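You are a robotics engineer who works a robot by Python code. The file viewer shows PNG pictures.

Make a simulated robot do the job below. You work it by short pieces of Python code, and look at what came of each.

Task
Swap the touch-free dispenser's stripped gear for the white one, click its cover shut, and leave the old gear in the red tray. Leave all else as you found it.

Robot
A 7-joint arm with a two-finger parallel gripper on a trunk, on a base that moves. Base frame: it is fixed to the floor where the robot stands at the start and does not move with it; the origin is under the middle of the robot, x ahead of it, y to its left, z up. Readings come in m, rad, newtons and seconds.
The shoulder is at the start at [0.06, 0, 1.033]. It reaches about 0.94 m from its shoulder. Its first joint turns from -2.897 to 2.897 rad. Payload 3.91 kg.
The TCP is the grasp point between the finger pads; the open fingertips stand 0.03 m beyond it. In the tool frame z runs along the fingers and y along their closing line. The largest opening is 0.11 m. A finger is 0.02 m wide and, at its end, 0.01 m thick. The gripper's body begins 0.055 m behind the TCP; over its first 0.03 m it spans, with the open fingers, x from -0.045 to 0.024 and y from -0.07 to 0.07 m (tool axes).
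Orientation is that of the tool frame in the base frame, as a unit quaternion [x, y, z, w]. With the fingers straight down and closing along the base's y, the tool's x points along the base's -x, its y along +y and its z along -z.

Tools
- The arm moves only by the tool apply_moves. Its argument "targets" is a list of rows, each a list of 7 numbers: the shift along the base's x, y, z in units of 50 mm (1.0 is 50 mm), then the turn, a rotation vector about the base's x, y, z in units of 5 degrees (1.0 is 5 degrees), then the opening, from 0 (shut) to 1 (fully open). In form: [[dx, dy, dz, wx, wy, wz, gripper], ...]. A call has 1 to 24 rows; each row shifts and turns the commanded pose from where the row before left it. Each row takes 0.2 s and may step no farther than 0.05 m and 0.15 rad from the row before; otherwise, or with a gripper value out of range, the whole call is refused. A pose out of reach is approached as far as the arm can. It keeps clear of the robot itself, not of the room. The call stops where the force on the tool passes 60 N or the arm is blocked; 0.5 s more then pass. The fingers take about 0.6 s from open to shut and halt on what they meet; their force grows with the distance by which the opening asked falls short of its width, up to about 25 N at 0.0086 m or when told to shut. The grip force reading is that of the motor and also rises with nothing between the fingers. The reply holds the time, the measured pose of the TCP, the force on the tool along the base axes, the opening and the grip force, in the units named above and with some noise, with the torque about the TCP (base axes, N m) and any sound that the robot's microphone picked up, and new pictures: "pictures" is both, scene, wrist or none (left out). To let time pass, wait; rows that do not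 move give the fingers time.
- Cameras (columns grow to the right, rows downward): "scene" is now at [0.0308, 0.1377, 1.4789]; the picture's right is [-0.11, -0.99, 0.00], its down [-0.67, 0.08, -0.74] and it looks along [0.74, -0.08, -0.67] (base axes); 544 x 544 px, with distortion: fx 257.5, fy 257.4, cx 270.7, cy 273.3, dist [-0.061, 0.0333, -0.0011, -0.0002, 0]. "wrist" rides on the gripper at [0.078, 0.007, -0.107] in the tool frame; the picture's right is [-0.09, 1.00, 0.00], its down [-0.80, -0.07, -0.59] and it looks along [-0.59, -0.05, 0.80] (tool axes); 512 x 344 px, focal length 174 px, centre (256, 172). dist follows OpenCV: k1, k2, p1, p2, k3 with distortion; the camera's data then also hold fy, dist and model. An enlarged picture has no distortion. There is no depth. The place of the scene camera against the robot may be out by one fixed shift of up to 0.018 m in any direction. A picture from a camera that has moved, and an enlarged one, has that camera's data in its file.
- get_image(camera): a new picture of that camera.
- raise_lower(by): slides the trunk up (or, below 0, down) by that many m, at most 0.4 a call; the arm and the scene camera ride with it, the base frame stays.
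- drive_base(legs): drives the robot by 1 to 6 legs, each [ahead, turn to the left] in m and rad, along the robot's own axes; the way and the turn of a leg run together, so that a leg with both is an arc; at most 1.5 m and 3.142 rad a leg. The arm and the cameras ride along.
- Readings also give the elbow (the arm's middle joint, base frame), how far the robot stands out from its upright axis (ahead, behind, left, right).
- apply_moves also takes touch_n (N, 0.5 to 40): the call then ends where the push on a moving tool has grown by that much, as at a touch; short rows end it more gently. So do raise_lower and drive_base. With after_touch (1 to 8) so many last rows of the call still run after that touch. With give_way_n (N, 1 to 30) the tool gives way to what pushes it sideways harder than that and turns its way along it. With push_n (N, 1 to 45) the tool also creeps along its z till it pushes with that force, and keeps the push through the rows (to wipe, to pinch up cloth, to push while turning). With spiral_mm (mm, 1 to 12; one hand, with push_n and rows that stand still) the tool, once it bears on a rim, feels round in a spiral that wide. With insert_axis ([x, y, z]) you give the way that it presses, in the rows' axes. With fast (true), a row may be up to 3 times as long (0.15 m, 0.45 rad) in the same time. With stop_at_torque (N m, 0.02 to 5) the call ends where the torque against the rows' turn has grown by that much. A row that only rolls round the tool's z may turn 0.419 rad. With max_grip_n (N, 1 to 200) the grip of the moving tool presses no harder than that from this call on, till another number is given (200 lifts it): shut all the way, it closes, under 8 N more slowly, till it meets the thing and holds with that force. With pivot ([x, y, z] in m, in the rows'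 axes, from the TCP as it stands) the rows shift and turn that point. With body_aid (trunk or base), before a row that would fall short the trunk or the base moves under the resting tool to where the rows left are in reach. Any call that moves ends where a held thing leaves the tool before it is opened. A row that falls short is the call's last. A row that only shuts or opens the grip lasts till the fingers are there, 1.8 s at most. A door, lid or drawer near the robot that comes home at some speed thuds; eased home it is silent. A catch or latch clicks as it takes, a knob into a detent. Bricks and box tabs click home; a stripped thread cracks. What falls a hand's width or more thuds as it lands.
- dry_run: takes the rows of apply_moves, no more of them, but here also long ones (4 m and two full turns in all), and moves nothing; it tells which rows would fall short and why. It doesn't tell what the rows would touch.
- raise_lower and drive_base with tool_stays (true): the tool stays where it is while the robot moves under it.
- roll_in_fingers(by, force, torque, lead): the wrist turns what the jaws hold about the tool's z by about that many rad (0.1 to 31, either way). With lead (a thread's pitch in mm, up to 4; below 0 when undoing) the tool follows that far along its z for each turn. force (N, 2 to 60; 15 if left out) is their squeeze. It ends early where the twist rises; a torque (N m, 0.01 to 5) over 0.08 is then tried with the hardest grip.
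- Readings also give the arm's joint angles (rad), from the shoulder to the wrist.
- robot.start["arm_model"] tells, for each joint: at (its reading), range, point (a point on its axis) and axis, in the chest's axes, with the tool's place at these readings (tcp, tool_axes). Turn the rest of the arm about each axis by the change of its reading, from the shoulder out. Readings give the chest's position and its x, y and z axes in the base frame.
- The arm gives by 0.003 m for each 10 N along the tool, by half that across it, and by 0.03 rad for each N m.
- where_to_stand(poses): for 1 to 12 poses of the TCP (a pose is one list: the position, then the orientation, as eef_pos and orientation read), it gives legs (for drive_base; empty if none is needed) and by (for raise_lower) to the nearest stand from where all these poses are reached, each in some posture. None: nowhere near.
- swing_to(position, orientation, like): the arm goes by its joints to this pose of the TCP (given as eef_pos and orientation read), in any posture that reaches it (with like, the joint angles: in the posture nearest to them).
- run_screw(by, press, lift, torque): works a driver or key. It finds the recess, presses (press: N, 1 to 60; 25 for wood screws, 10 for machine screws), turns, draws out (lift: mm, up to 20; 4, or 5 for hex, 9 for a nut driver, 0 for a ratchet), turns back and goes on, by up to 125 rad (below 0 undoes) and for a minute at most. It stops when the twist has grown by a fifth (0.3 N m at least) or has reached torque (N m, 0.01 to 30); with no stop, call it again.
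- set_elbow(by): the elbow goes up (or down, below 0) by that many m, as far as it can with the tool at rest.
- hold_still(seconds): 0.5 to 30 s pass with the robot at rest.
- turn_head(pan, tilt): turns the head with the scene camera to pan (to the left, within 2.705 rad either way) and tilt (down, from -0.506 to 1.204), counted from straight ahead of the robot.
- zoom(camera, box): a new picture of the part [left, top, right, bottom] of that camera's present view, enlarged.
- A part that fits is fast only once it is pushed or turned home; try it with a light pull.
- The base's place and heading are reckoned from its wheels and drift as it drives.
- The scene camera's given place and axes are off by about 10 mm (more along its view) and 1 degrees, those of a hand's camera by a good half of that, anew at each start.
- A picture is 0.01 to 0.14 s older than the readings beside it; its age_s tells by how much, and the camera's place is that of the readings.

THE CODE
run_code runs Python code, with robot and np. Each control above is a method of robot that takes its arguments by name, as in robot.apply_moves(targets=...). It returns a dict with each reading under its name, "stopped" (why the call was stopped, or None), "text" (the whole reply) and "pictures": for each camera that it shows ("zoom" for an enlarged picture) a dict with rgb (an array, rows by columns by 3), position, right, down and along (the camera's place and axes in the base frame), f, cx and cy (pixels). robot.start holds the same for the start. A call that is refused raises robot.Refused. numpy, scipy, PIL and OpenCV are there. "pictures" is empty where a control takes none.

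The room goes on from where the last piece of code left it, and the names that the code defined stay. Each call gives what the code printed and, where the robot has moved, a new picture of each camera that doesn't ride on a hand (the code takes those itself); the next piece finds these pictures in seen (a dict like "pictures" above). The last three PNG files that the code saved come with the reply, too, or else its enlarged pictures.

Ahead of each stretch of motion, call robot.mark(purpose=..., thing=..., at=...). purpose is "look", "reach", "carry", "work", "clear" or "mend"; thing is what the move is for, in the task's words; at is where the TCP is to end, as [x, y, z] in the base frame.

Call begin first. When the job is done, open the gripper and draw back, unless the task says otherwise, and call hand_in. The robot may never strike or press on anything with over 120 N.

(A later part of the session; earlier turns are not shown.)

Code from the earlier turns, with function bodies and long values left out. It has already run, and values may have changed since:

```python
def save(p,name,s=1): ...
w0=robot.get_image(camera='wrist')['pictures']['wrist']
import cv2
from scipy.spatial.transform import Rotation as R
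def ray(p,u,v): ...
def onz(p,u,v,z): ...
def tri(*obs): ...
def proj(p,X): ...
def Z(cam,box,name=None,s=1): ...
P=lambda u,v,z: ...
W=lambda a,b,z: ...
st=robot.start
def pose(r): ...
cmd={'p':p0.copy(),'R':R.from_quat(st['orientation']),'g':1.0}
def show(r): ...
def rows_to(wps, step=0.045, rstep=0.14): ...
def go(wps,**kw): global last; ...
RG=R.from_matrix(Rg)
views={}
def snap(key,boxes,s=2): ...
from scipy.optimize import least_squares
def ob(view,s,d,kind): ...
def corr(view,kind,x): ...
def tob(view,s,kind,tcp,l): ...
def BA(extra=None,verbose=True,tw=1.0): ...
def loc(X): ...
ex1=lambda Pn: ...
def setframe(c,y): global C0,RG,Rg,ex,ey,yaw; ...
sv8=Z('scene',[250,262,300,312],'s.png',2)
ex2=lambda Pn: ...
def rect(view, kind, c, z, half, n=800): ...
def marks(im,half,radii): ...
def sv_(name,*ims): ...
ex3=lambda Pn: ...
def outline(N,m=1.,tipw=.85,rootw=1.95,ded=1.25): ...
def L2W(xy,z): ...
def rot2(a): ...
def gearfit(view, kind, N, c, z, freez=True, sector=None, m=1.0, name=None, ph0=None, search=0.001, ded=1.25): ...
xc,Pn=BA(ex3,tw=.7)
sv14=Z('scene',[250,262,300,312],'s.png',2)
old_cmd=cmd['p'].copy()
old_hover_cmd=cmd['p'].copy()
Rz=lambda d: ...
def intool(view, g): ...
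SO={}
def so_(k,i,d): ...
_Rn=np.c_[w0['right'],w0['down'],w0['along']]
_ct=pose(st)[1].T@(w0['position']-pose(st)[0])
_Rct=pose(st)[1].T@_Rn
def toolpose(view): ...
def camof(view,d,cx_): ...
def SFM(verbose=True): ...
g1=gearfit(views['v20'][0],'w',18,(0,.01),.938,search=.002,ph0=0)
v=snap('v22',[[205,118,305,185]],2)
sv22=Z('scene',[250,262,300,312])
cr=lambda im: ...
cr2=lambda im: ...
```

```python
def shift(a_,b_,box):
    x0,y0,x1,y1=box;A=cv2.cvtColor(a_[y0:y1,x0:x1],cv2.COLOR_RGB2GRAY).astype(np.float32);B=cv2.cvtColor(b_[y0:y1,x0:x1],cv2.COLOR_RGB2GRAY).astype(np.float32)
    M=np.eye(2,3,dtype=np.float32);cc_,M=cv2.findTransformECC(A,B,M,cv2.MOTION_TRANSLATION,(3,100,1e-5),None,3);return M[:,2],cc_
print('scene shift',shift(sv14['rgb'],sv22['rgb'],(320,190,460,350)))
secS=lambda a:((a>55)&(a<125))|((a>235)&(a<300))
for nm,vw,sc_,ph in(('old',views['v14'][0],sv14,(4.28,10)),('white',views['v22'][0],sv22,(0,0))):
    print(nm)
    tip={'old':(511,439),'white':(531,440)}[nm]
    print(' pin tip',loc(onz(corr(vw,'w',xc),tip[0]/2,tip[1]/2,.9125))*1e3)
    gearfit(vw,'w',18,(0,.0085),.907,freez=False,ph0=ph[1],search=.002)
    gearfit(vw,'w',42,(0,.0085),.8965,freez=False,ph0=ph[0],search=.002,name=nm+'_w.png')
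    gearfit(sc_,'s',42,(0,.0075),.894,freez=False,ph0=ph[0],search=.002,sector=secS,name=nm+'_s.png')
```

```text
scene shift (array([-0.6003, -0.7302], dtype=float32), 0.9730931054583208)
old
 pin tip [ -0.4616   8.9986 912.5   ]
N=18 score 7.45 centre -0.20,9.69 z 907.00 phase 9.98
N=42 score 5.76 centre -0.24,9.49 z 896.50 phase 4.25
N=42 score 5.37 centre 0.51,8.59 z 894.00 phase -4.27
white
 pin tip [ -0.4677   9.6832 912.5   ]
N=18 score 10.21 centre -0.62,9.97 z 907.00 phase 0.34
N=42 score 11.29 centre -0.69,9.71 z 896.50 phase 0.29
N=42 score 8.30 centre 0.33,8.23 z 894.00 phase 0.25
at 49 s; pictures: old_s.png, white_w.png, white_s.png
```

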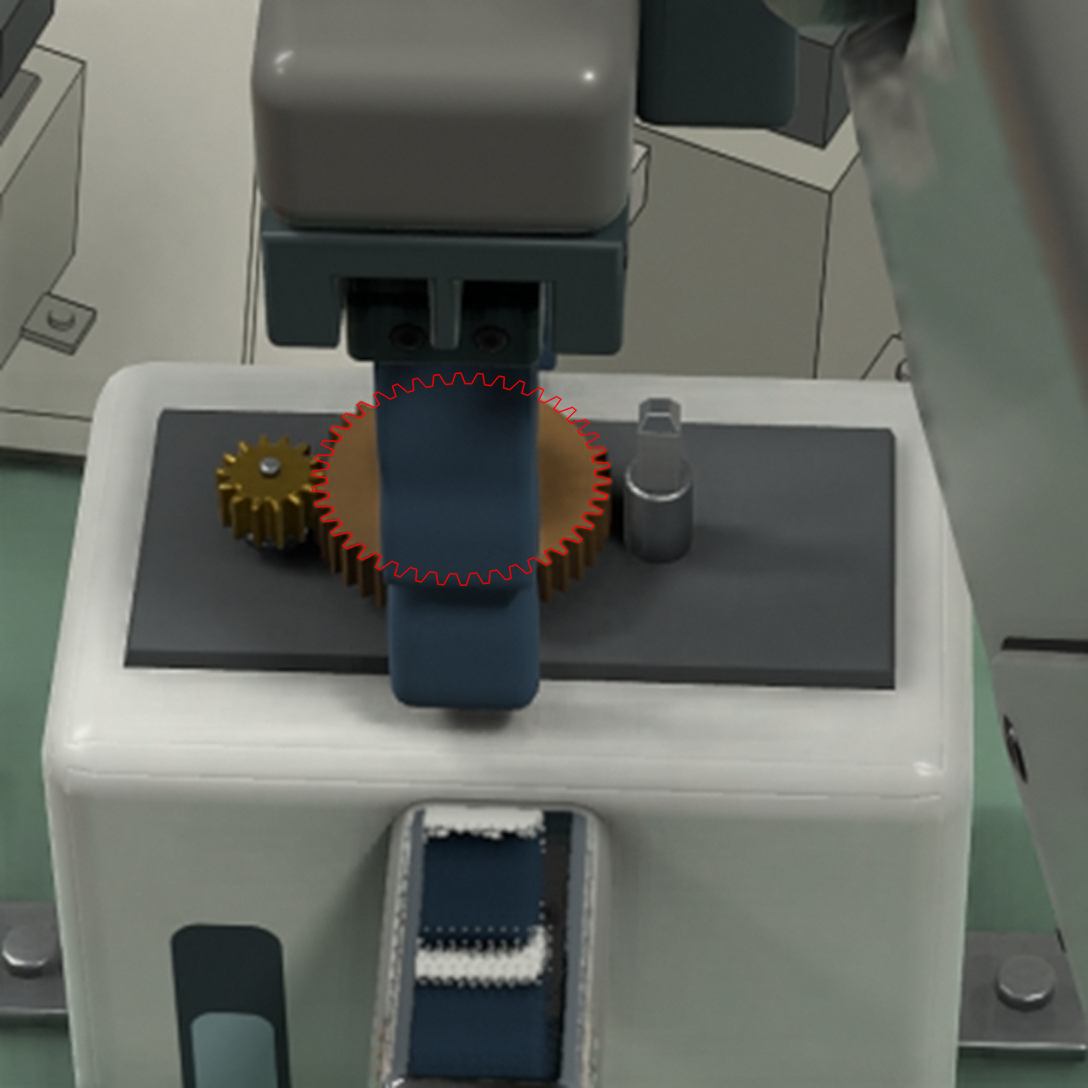

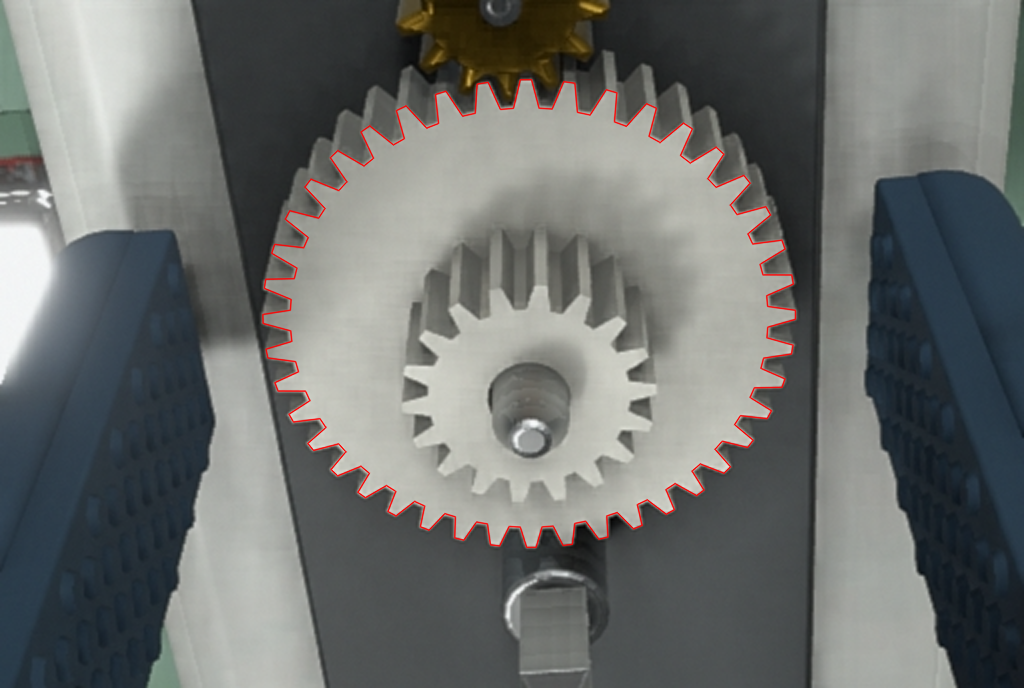

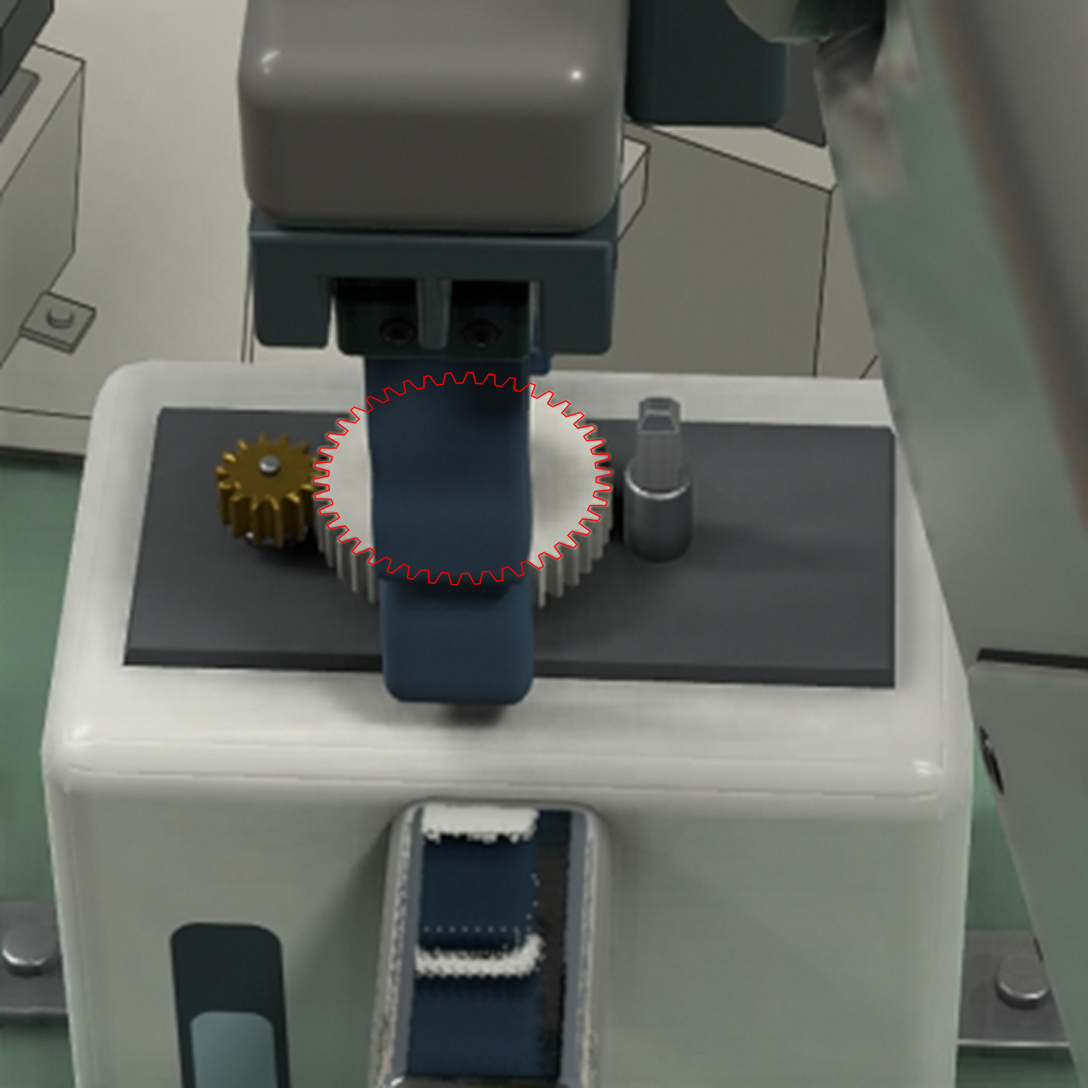

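```python
r0=cmd['p'].copy()
robot.mark(purpose='reach',thing='blue gear',at=list(W(-.0955,-.208,.811)))
r=go([(r0+[0,0,.042],RG,.52),(W(-.018,-.045,.965),RG,.52),(W(-.06,-.135,.94),RG,.52),(W(-.0955,-.208,.87),RG,.52),(W(-.0955,-.208,.826),RG,.52)])
r=go([(W(-.0955,-.208,.8112),RG,.52,.005)],touch_n=3)
v=snap('v23',[[205,118,305,185]],2)
for k in ('v11','v13','v23'):
    vw=views[k][0];p=loc(vw['tcp'][0]);g=gearfit(vw,'w',40,(p[0],p[1]+.002),p[2]-.0195,search=.002,ph0=0,sector=lambda a:(a>25)&(a<155)|(a>205)&(a<335));print(k,intool(vw,g))
```

```text
t 51.4 stopped None
 pos [ 0.4868 -0.1129  0.8267] local [-0.0964 -0.2073  0.8267] rot err deg [-0.0877 -0.0738  0.0334]
 F [-0.4  1.   0.2] T [0.02, 0.01, -0.01] w 0.0565 gf 0.2
 | joint angles: [0.082, 0.613, -0.213, 2.058, 0.251, 0.494, 1.264]
 | joints allow a turn about the tool's z of: [2.443, -5.411]
t 52.4 stopped None
 pos [ 0.4867 -0.1125  0.811 ] local [-0.0965 -0.207   0.811 ] rot err deg [-0.2491 -0.0599 -0.1281]
 F [-0.1  0.1  0. ] T [-0.02, -0.01, -0.03] w 0.0565 gf 0.1
 | joint angles: [0.093, 0.648, -0.199, 2.058, 0.265, 0.459, 1.253]
 | joints allow a turn about the tool's z of: [2.443, -5.411]
N=40 score 6.48 centre -0.05,-20.15 z 930.85 phase -0.14
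v11 (array([ 2.9268, -0.1939, 19.129 ]), np.float64(-0.3591554064436967))
N=40 score 6.37 centre -96.16,-205.48 z 790.21 phase 0.05
v13 (array([ 2.817 , -0.3699, 19.8735]), np.float64(-0.1994064343649164))
N=40 score 5.91 centre -97.10,-206.47 z 790.59 phase 0.04
v23 (array([ 1.8423, -0.5927, 20.1356]), np.float64(0.0020887603114250405))
at 52 s; pictures: scene, v23_0.png
```

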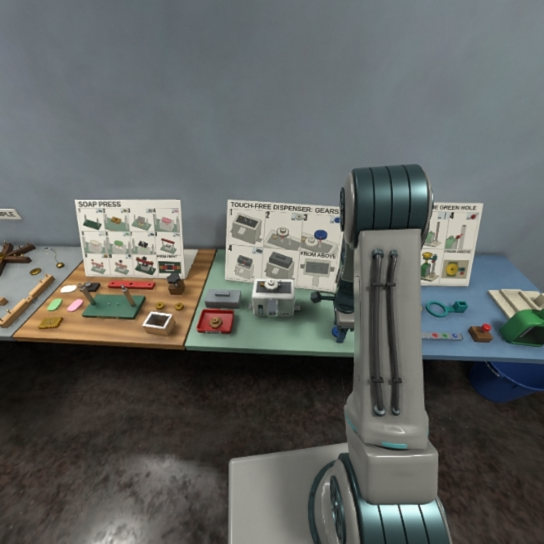

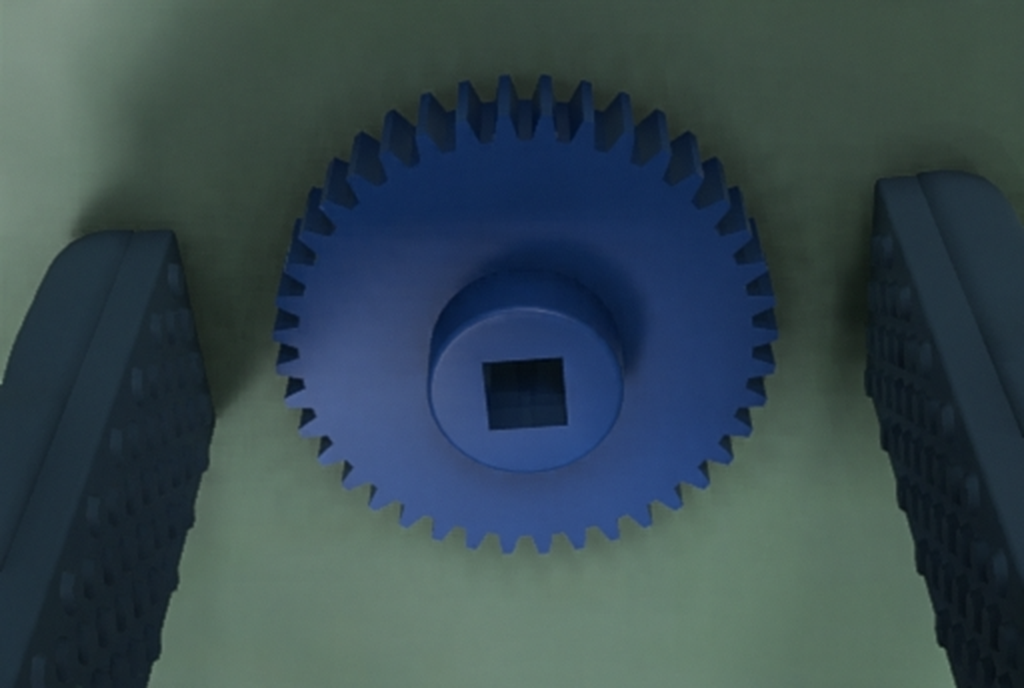

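```python
r=go([(cmd['p'],RG,.43),(cmd['p'],RG,0)])
assert .036<r['grip_width']<.041
robot.mark(purpose='carry',thing='blue gear',at=list(W(.0005,-.0205,.927)))
r=go([(W(-.095,-.207,.853),RG,0),(W(-.065,-.15,.925),RG,0),(W(-.022,-.065,.96),RG,0),(W(0,-.025,.96),RG,0),(W(.0011,-.0204,.954),RG,0),(W(.0011,-.0204,.947),RG,0,.004)])
v=snap('v24',[[205,118,305,185],[160,40,360,174],[190,70,330,164]],2)
sv24=Z('scene',[250,262,300,312])
vw=v[0];p=loc(vw['tcp'][0]);g=gearfit(vw,'w',40,(p[0],p[1]+.002),p[2]-.0195,search=.002,ph0=0,sector=lambda a:(a>25)&(a<155)|(a>205)&(a<335));print(intool(vw,g))
```

```text
t 53.8 stopped None
 pos [ 0.4867 -0.1124  0.8115] local [-0.0965 -0.2069  0.8115] rot err deg [-0.2491 -0.0599 -0.1281]
 F [ 0.2 -0.4  0.6] T [0.01, -0.02, -0.01] w 0.0378 gf 25.2
 | mean force: [-0.15, -0.02, 0.02]
 | joint angles: [0.093, 0.646, -0.199, 2.058, 0.265, 0.459, 1.253]
 | joints allow a turn about the tool's z of: [2.443, -5.411]
t 56.6 stopped None
 pos [0.6168 0.0552 0.9475] local [ 0.003  -0.0195  0.9475] rot err deg [-0.2491 -0.0599 -0.1281]
 F [ 0.7  0.4 -0.9] T [0.01, 0.0, 0.0] w 0.0378 gf 24.6
 | joint angles: [-0.257, 0.627, -0.227, 1.564, 0.157, 0.97, 1.726]
 | joints allow a turn about the tool's z of: [1.92, -5.585]
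N=40 score 6.73 centre 2.80,-18.50 z 927.68 phase 0.02
(array([ 1.9582, -0.1452, 19.8556]), np.float64(0.01737725843315955))
at 57 s; pictures: scene, v24_0.png, v24_1.png, v24_2.png
```

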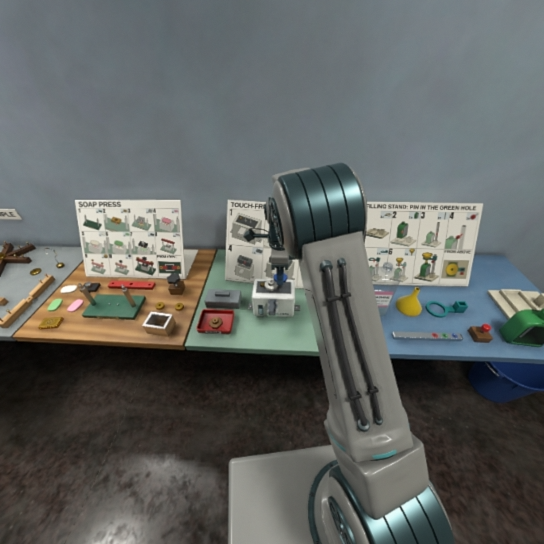

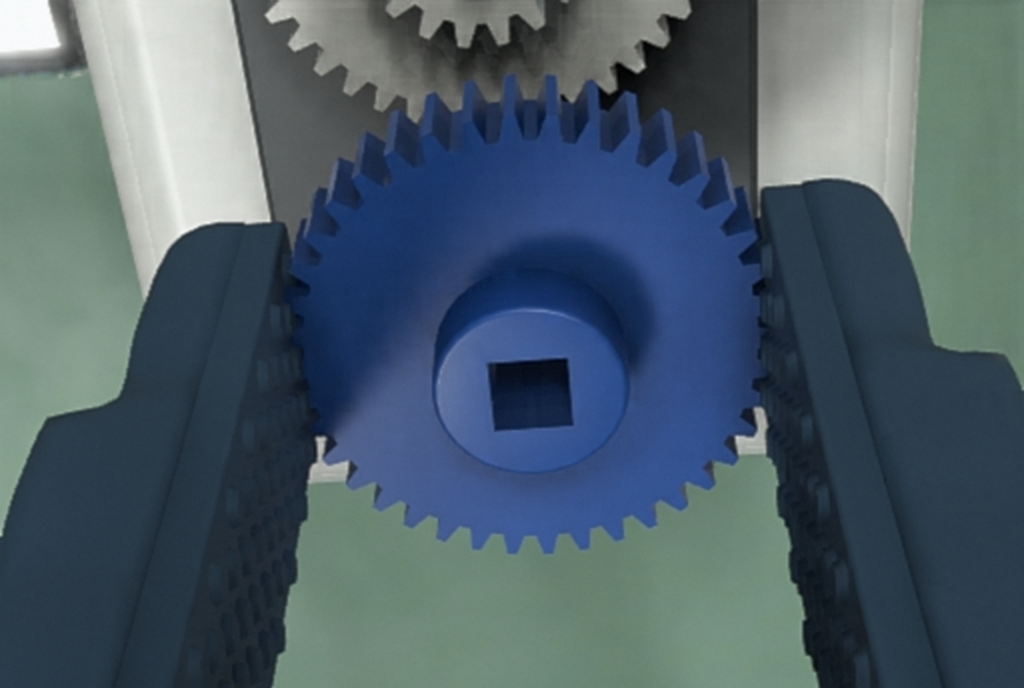

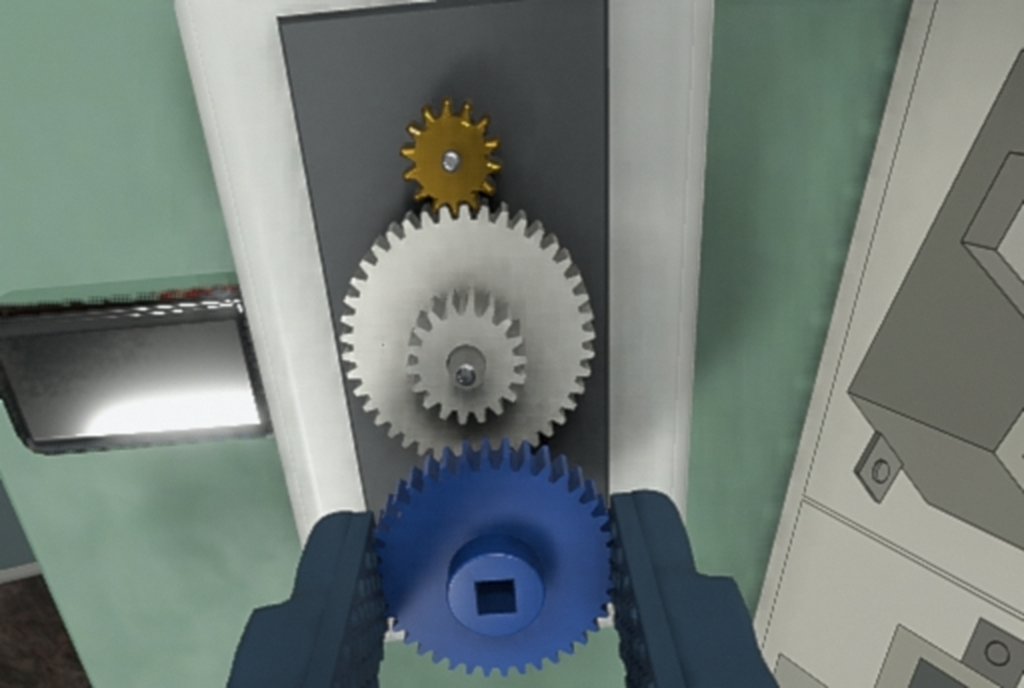

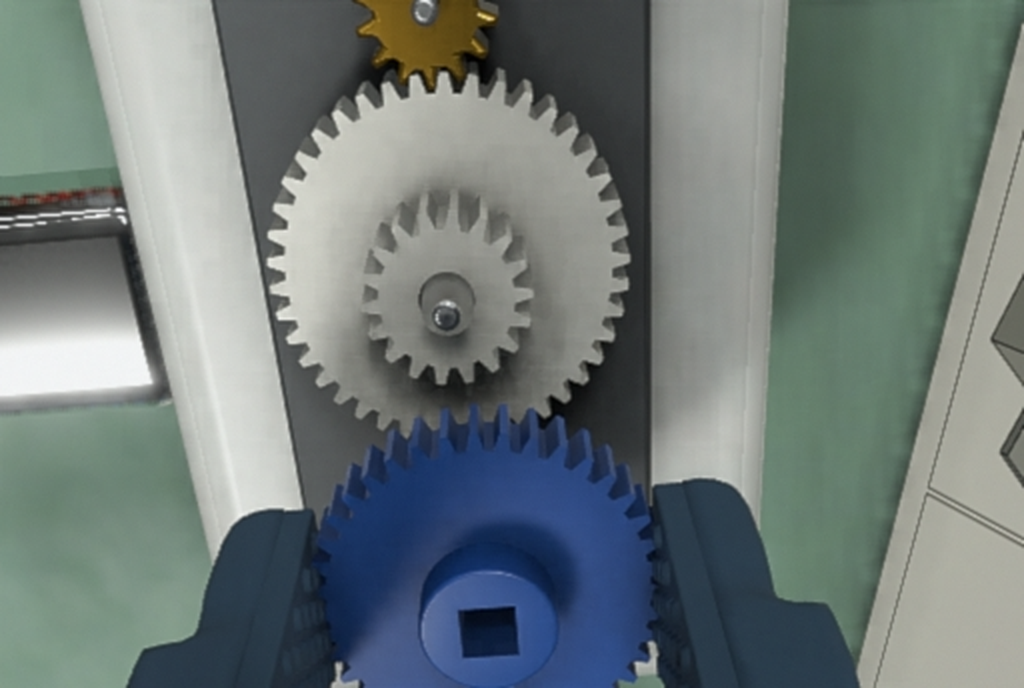

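```python
so_('v24',1,dict(FLb=(277,16),brass=(451,161),pin=(465,375)));so_('v24',2,dict(brass=(425,10),pin=(445,315)))
so_('v11',1,dict(pin=(461,294)))
so_('v21',1,dict(FLb=(299,99),BLb=(648,68),brass=(482,254),pin=(496,468),sq=(510,607),FR=(405,643),BR=(635,629)));so_('v21',2,dict(brass=(502,356),FLb=(134,42)))
T,PS,cxs=SFM()
print(loc(cmd['p']))
```

```text
cost 33.697613905622205 rms px 0.3313909679479017 cam [-0.0026 -0.0004 -0.      0.0068 -0.0027 -0.0089]
FLb [-26.3628  56.9427 877.2427]
BLb [ 26.4622  56.9456 877.2422]
FR [-25.5437 -55.7988 880.1516]
BR [ 26.1238 -55.5321 880.1437]
brass [  0.0654  36.7788 894.1748]
pin [  0.0069   8.2278 909.232 ]
sq [  0.0812 -21.1704 908.2626]
v8 tips [  0.7207 -16.8227 967.7886] read [  1.0581 -15.4467 995.7   ] rot [ 0.1772 -0.1791  0.258 ]
v9 tips [  0.1279 -23.7414 898.8693] read [ -0.5634 -23.6449 929.1   ] rot [ 0.1738 -0.2054  0.2703]
v10 tips [  0.362  -21.7026 897.0522] read [ -0.6825 -20.6207 925.8   ] rot [ 0.1507 -0.0611  0.1827]
v14 tips [  1.1573   5.7209 887.4184] read [  1.2698   6.7162 916.6   ] rot [ 0.0379 -0.1184  0.122 ]
v15 tips [  0.2462   6.0747 886.7859] read [  0.8845   7.7658 915.4   ] rot [-0.0782 -0.0017  0.053 ]
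v16 tips [  0.5729   7.0423 922.3371] read [  0.3536   8.4856 950.5   ] rot [-0.0213 -0.0765  0.072 ]
v20 tips [ -1.1822   8.9811 919.0687] read [ -0.6611  10.2378 948.1   ] rot [-0.3247 -0.0631 -0.466 ]
v24 tips [  2.6809 -21.2845 918.1377] read [  2.976 -19.478 947.5  ] rot [-0.3468 -0.0056  0.0301]
v11 tips [  0.8434 -23.009  919.9449] read [  1.4892 -20.8526 949.6   ] rot [ 0.1415 -0.0828  0.2012]
v21 tips [ -0.1123   7.5666 888.5354] read [  0.045    7.9245 918.    ] rot [-0.3065 -0.1533 -0.071 ]
[ 0.0011 -0.0204  0.947 ]
at 57 s; pictures: none, as the robot has not moved
```

```python
robot.mark(purpose='work',thing='blue gear',at=list(W(.0003,-.0198,.9265)))
r=go([(W(-.0012,-.0198,.9445),Rz(.1),0)],touch_n=4)
v=snap('v25',[[160,40,360,174],[190,70,330,164]],2)
```

```text
t 57.1 stopped None
 pos [0.6154 0.0557 0.9445] local [ 0.0015 -0.0192  0.9445] rot err deg [-0.2491 -0.0599 -0.1281]
 F [ 1.  -0.1 -0.1] T [0.03, -0.01, -0.01] w 0.0378 gf 25.0
 | joint angles: [-0.258, 0.625, -0.227, 1.573, 0.157, 0.962, 1.726]
 | joints allow a turn about the tool's z of: [1.92, -5.585]
at 57 s; pictures: scene, v25_0.png, v25_1.png
```

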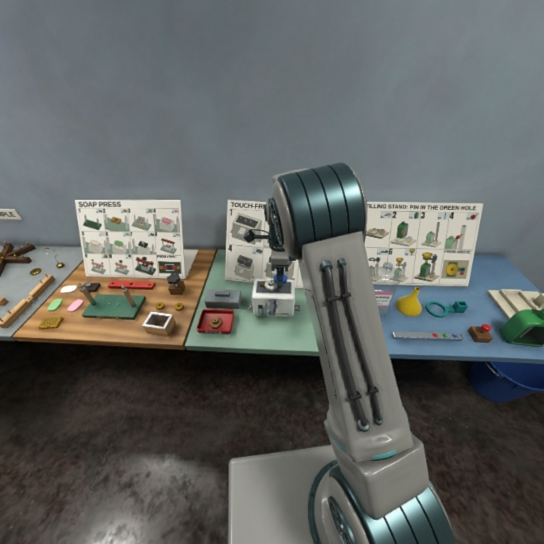

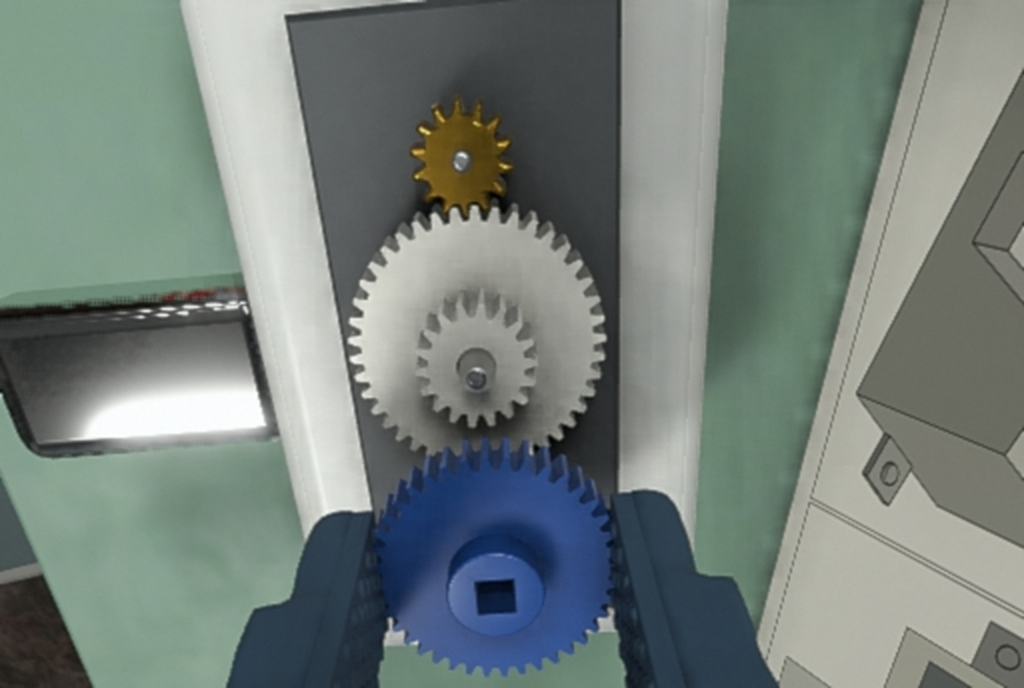

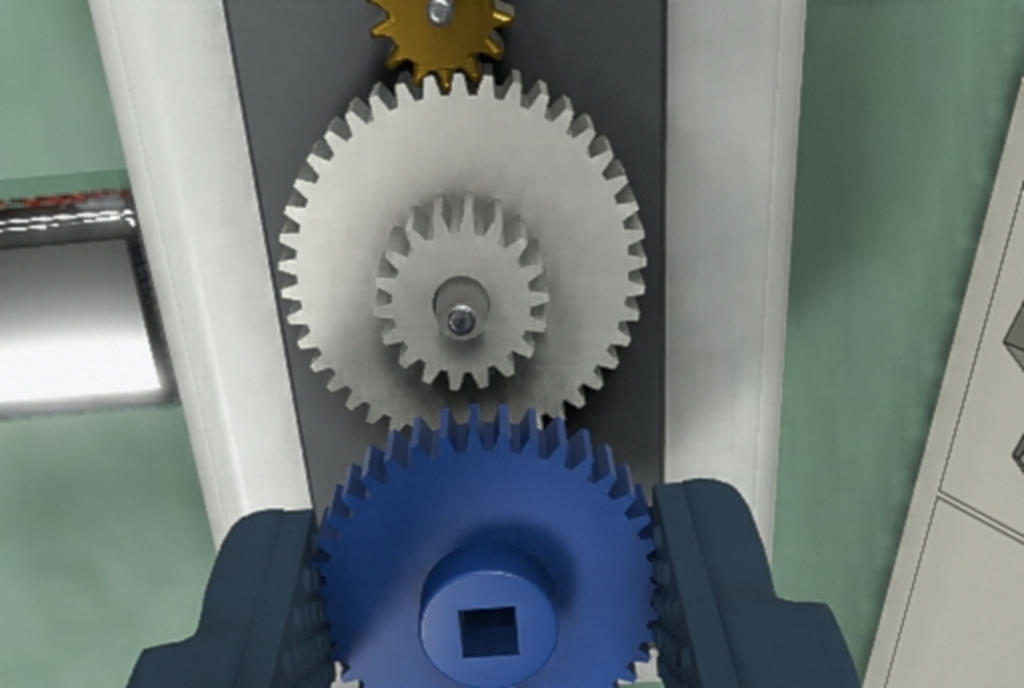

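```python
r=go([(W(-.0017,-.0192,.9428),Rz(.1),0),(W(-.0015,-.0192,.921),Rz(.1),0,.003)],touch_n=6)
v=snap('v26',[[205,118,305,185],[190,70,330,164]],2)
sv26=Z('scene',[250,262,300,312],'s.png',2)
```

```text
t 59.6 stopped stopped in row 9: the force on the tool changed by as much as was asked; the commanded pose now lies on the row's line, as far along as the tool got
 pos [0.6128 0.0563 0.9259] local [-0.0012 -0.0191  0.9259] rot err deg [-0.263  -0.2213 -0.1281]
 F [ 2.9 -0.5  1.3] T [-0.01, -0.07, 0.02] w 0.0378 gf 24.2
 | joint angles: [-0.258, 0.646, -0.225, 1.595, 0.164, 0.918, 1.721]
 | joints allow a turn about the tool's z of: [1.92, -5.585]
 | stopped in row 9: the force on the tool changed by as much as was asked; the commanded pose now lies on the row's line, as far along as the tool got
at 60 s; pictures: scene, v26_0.png, v26_1.png, s.png
```

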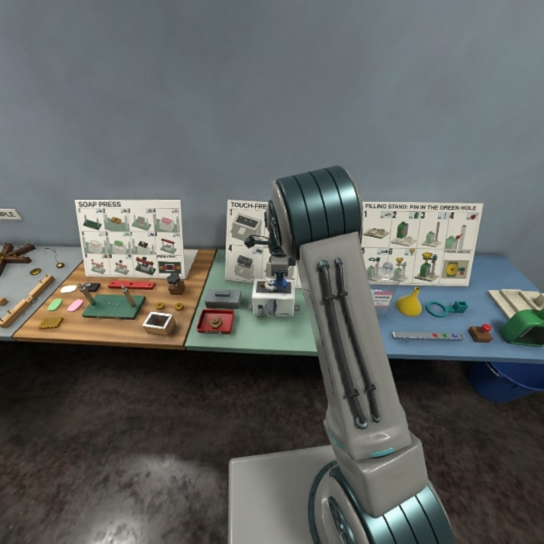

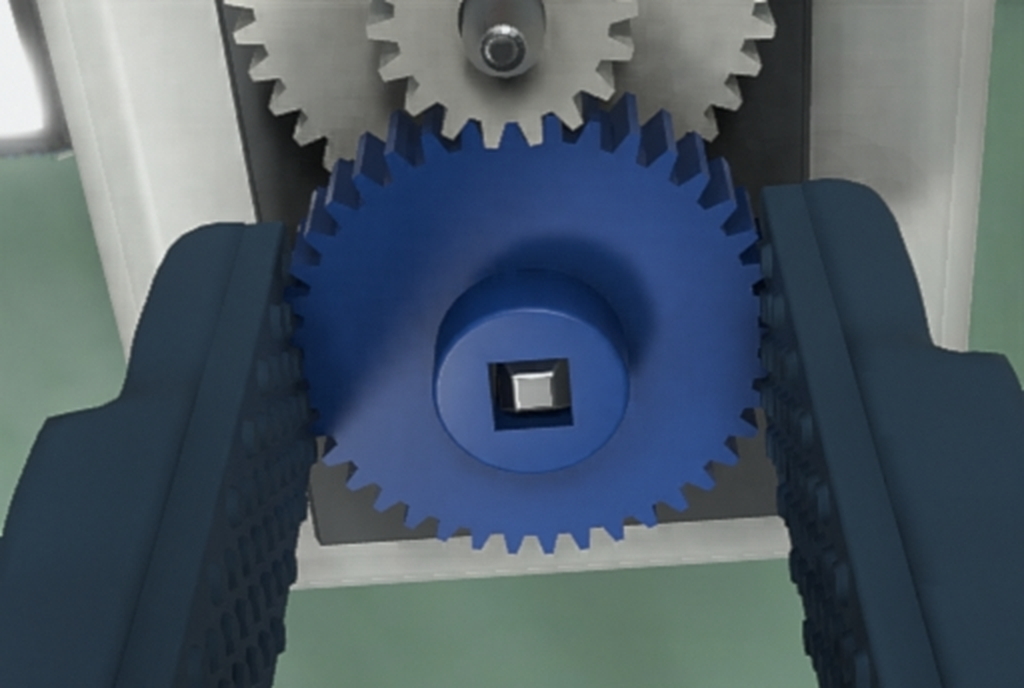

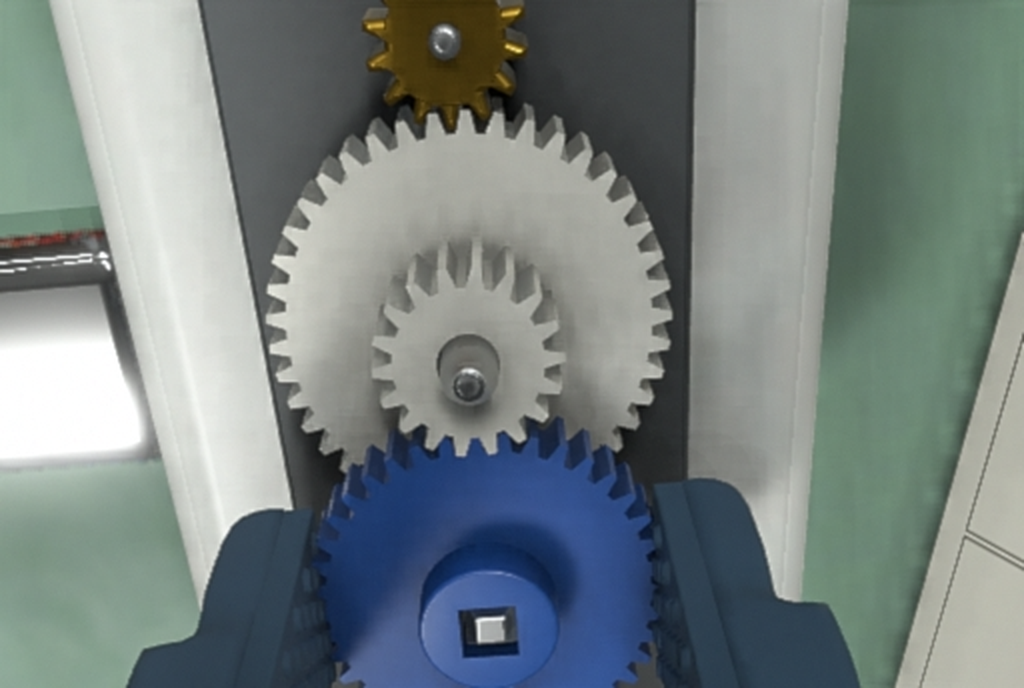

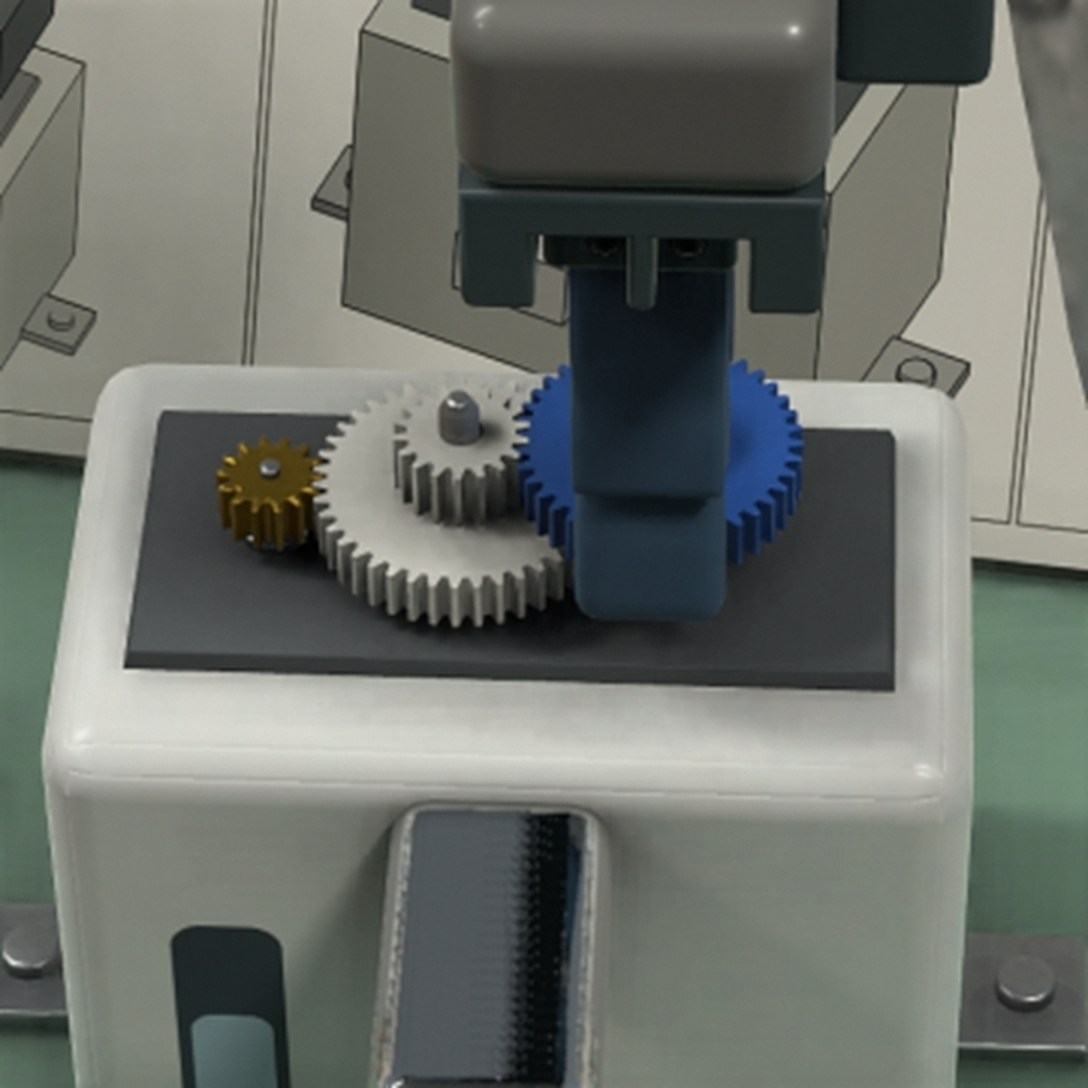

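```python
robot.mark(purpose='clear',thing='blue gear',at=list(W(0,-.015,.965)))
r0=cmd['p'].copy()
r=go([(r0,RG,.5),(r0+[0,0,.03],RG,.5),(W(.001,-.005,.975),RG,.45)])
v=snap('v27',[[190,55,340,156]],2)
sv27=Z('scene',[250,262,300,312],'s.png',2)
print('scene shift',shift(sv8['rgb'],sv27['rgb'],(400,270,470,360)),'blue',shift(sv8['rgb'],sv27['rgb'],(340,215,405,280)))
```

```text
t 60.6 stopped None
 pos [0.618  0.069  0.9759] local [ 0.0018 -0.0057  0.9759] rot err deg [-0.263  -0.2213 -0.1281]
 F [ 1.3  0.1 -0.3] T [0.02, 0.02, -0.01] w 0.0488 gf 0.0
 | joint angles: [-0.286, 0.597, -0.237, 1.524, 0.148, 1.037, 1.758]
 | joints allow a turn about the tool's z of: [1.745, -5.585]
scene shift (array([-0.2956, -1.1747], dtype=float32), 0.9972878354853936) blue (array([-0.8492, -0.6618], dtype=float32), 0.994979937001774)
at 61 s; pictures: scene, v27_0.png, s.png
```

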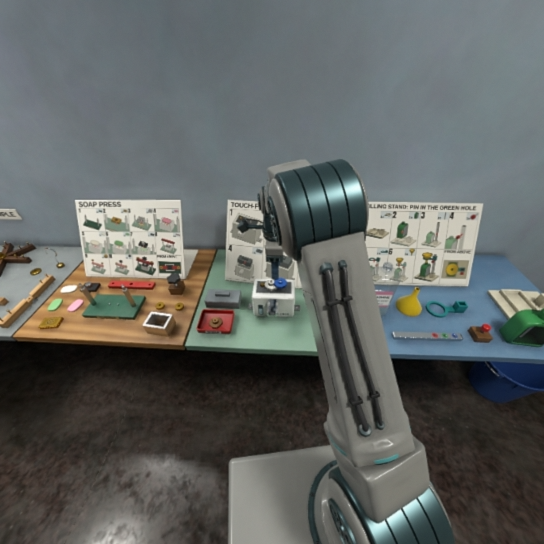

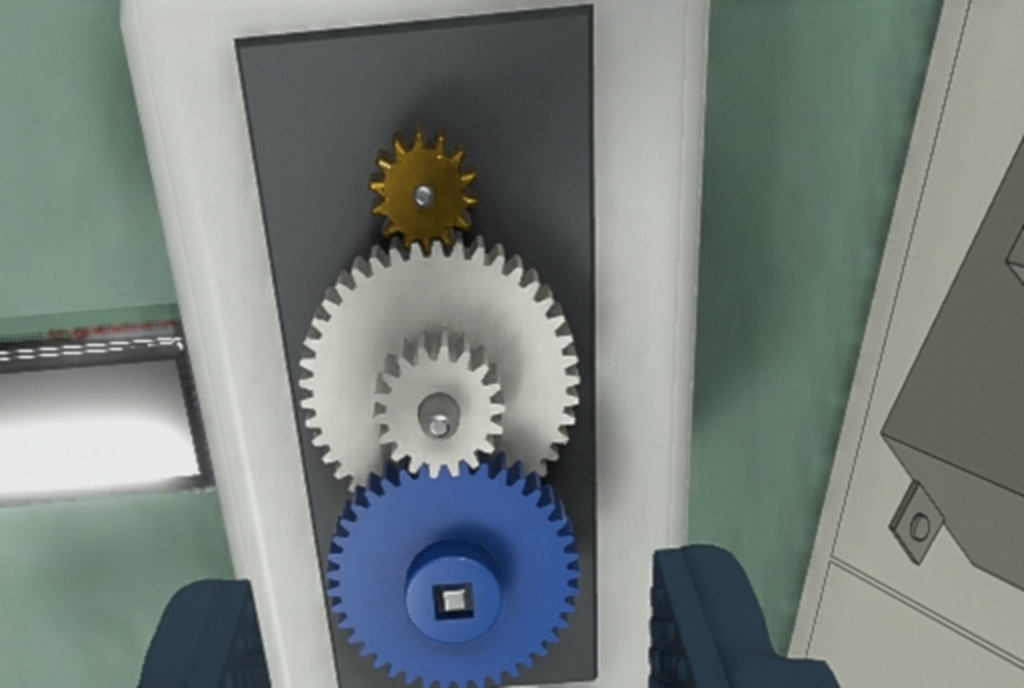

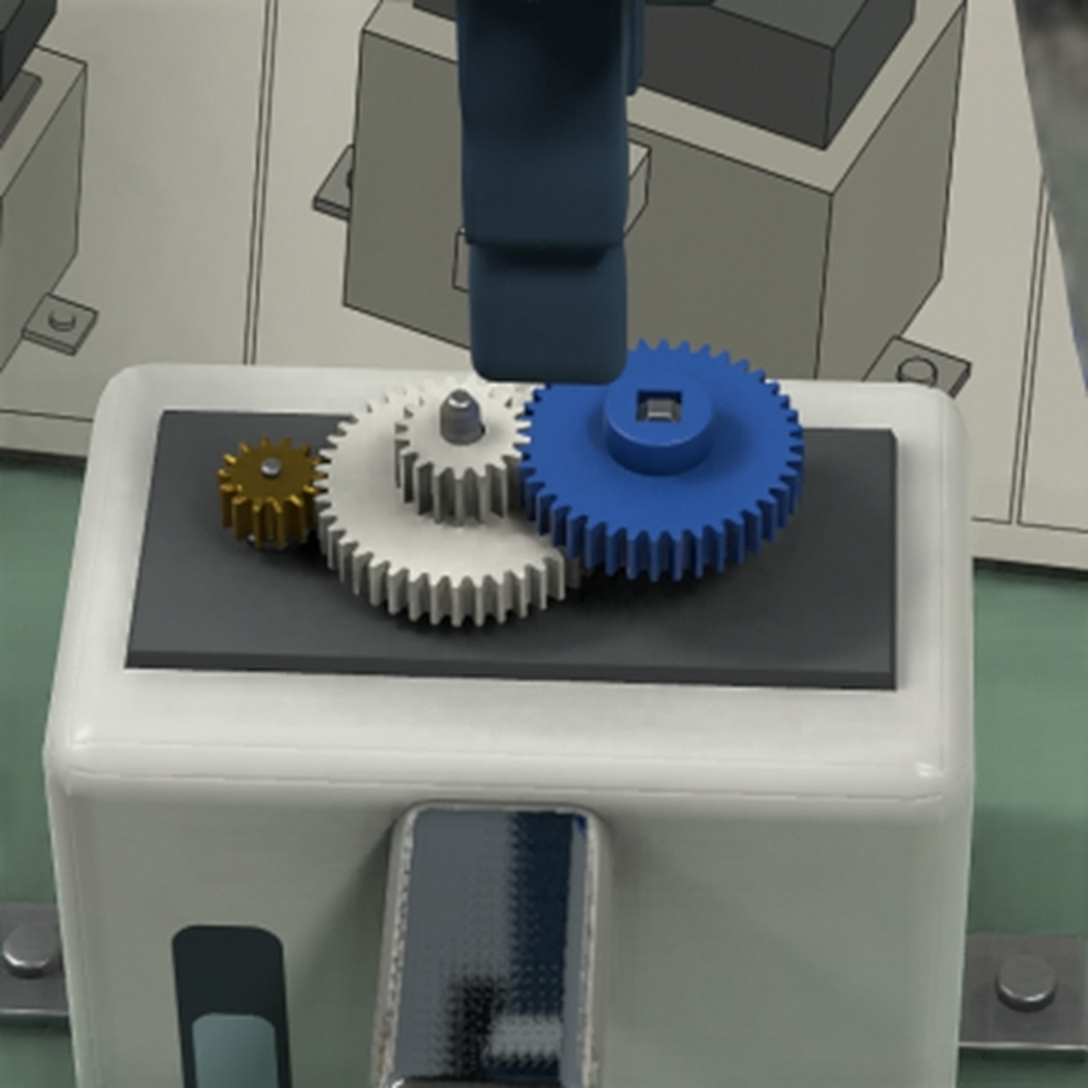

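```python
robot.mark(purpose='reach',thing="dispenser's cover",at=list(W(.015,.18,.847)))
r=go([(W(.007,.08,.972),RG,.38),(W(.013,.155,.935),RG,.32),(W(.015,.18,.895),RG,.3),(W(.015,.18,.86),RG,.28)])
r=go([(W(.015,.18,.847),RG,.27,.005)],touch_n=3)
v=snap('v28',[[150,50,380,204]],2)
sv_('a.png',np.vstack([views['v4'][0]['rgb'],v[0]['rgb']]))
```

```text
t 62.8 stopped None
 pos [0.664  0.2492 0.8612] local [0.0163 0.1797 0.8612] rot err deg [-0.1475  0.1754 -0.1281]
 F [-0.4  0.4  0.6] T [0.02, -0.01, -0.03] w 0.0312 gf 0.0
 | joint angles: [-0.494, 0.977, -0.197, 1.148, 0.188, 1.035, 2.03]
 | joints allow a turn about the tool's z of: [1.222, -5.585]
t 64.0 stopped None
 pos [0.6625 0.2495 0.8479] local [0.0148 0.1798 0.8479] rot err deg [-0.1475  0.1754 -0.1281]
 F [-0.3  0.4  0.1] T [0.0, 0.0, 0.05] w 0.03 gf 0.1
 | joint angles: [-0.496, 0.995, -0.195, 1.155, 0.192, 1.011, 2.028]
 | joints allow a turn about the tool's z of: [1.222, -5.585]
at 64 s; pictures: scene, v28_0.png, a.png
```

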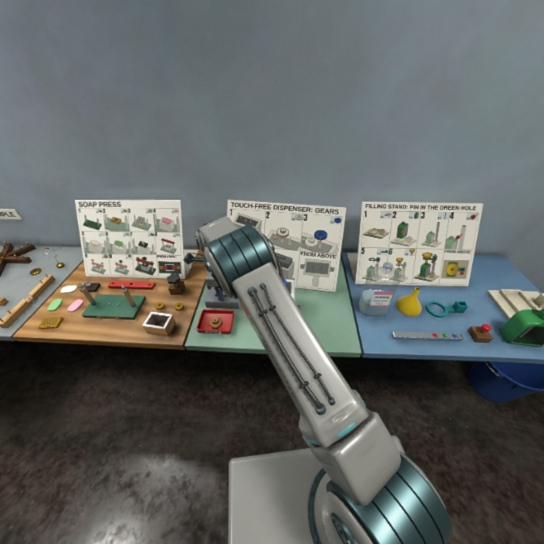

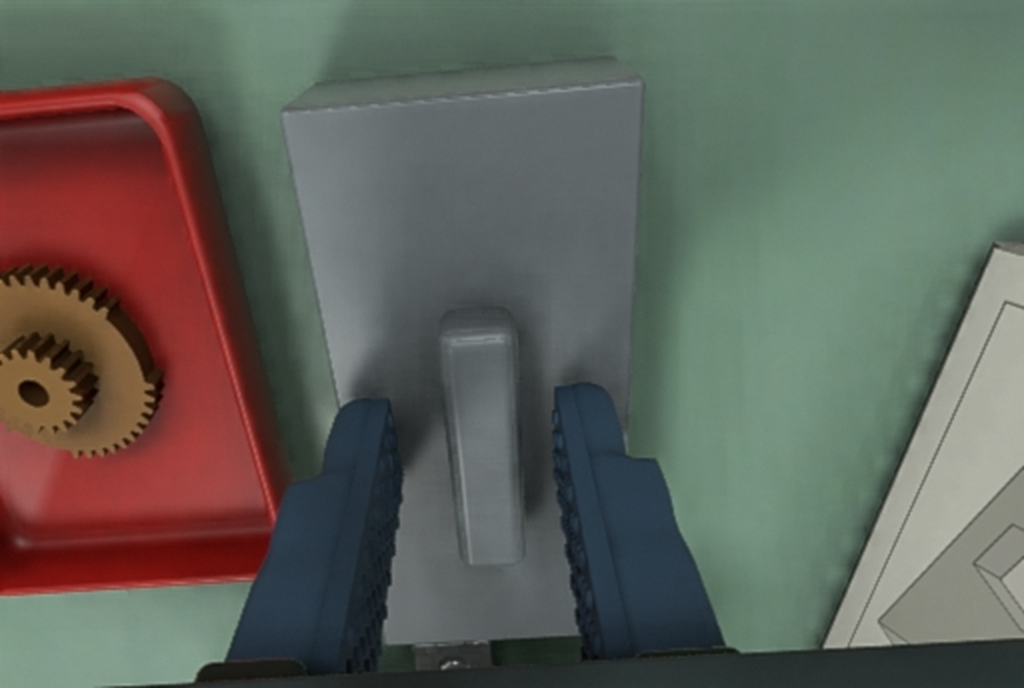

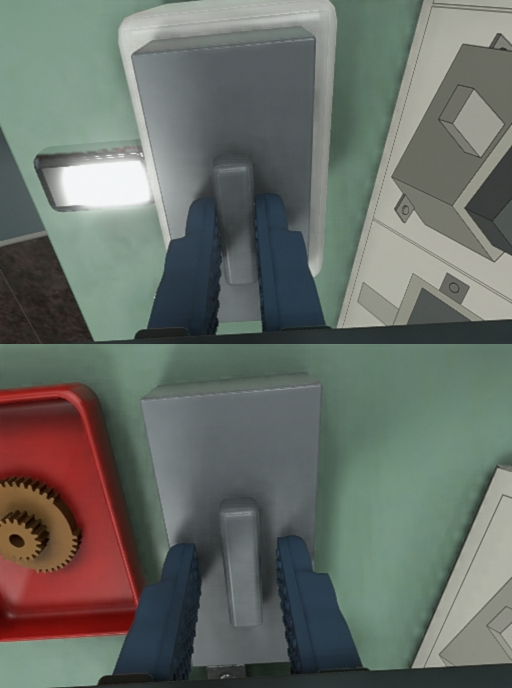

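```python
tgt=W(.017,.18,.8455)
r=go([(tgt,RG,.22),(tgt,RG,.19),(tgt,RG,.18),(tgt,RG,0)])
v=snap('v29',[[150,50,380,204]],2)
A=views['v6'][0]['rgb'];B=v[0]['rgb']
print(shift(A,B,(120,35,160,80)),shift(A,B,(290,20,325,60)),shift(A,B,(218,270,260,318)),shift(A,B,(205,145,262,185)))
```

```text
t 65.3 stopped None
 pos [0.6647 0.2493 0.8467] local [0.017  0.18   0.8467] rot err deg [-0.309   0.1893 -0.1281]
 F [-0.8  0.3 -0.4] T [0.0, 0.02, -0.03] w 0.013 gf 25.3
 | mean force: [0.04, 0.09, 0.31]
 | joint angles: [-0.492, 1.002, -0.195, 1.145, 0.192, 1.014, 2.026]
 | joints allow a turn about the tool's z of: [1.222, -5.585]
(array([1.1314, 1.8736], dtype=float32), 0.9285954371874938) (array([0.0608, 2.7927], dtype=float32), 0.9098278651892463) (array([-0.0816,  0.1758], dtype=float32), 0.9686699247916266) (array([0.7222, 1.5391], dtype=float32), 0.9138566171012192)
at 65 s; pictures: scene, v29_0.png
```

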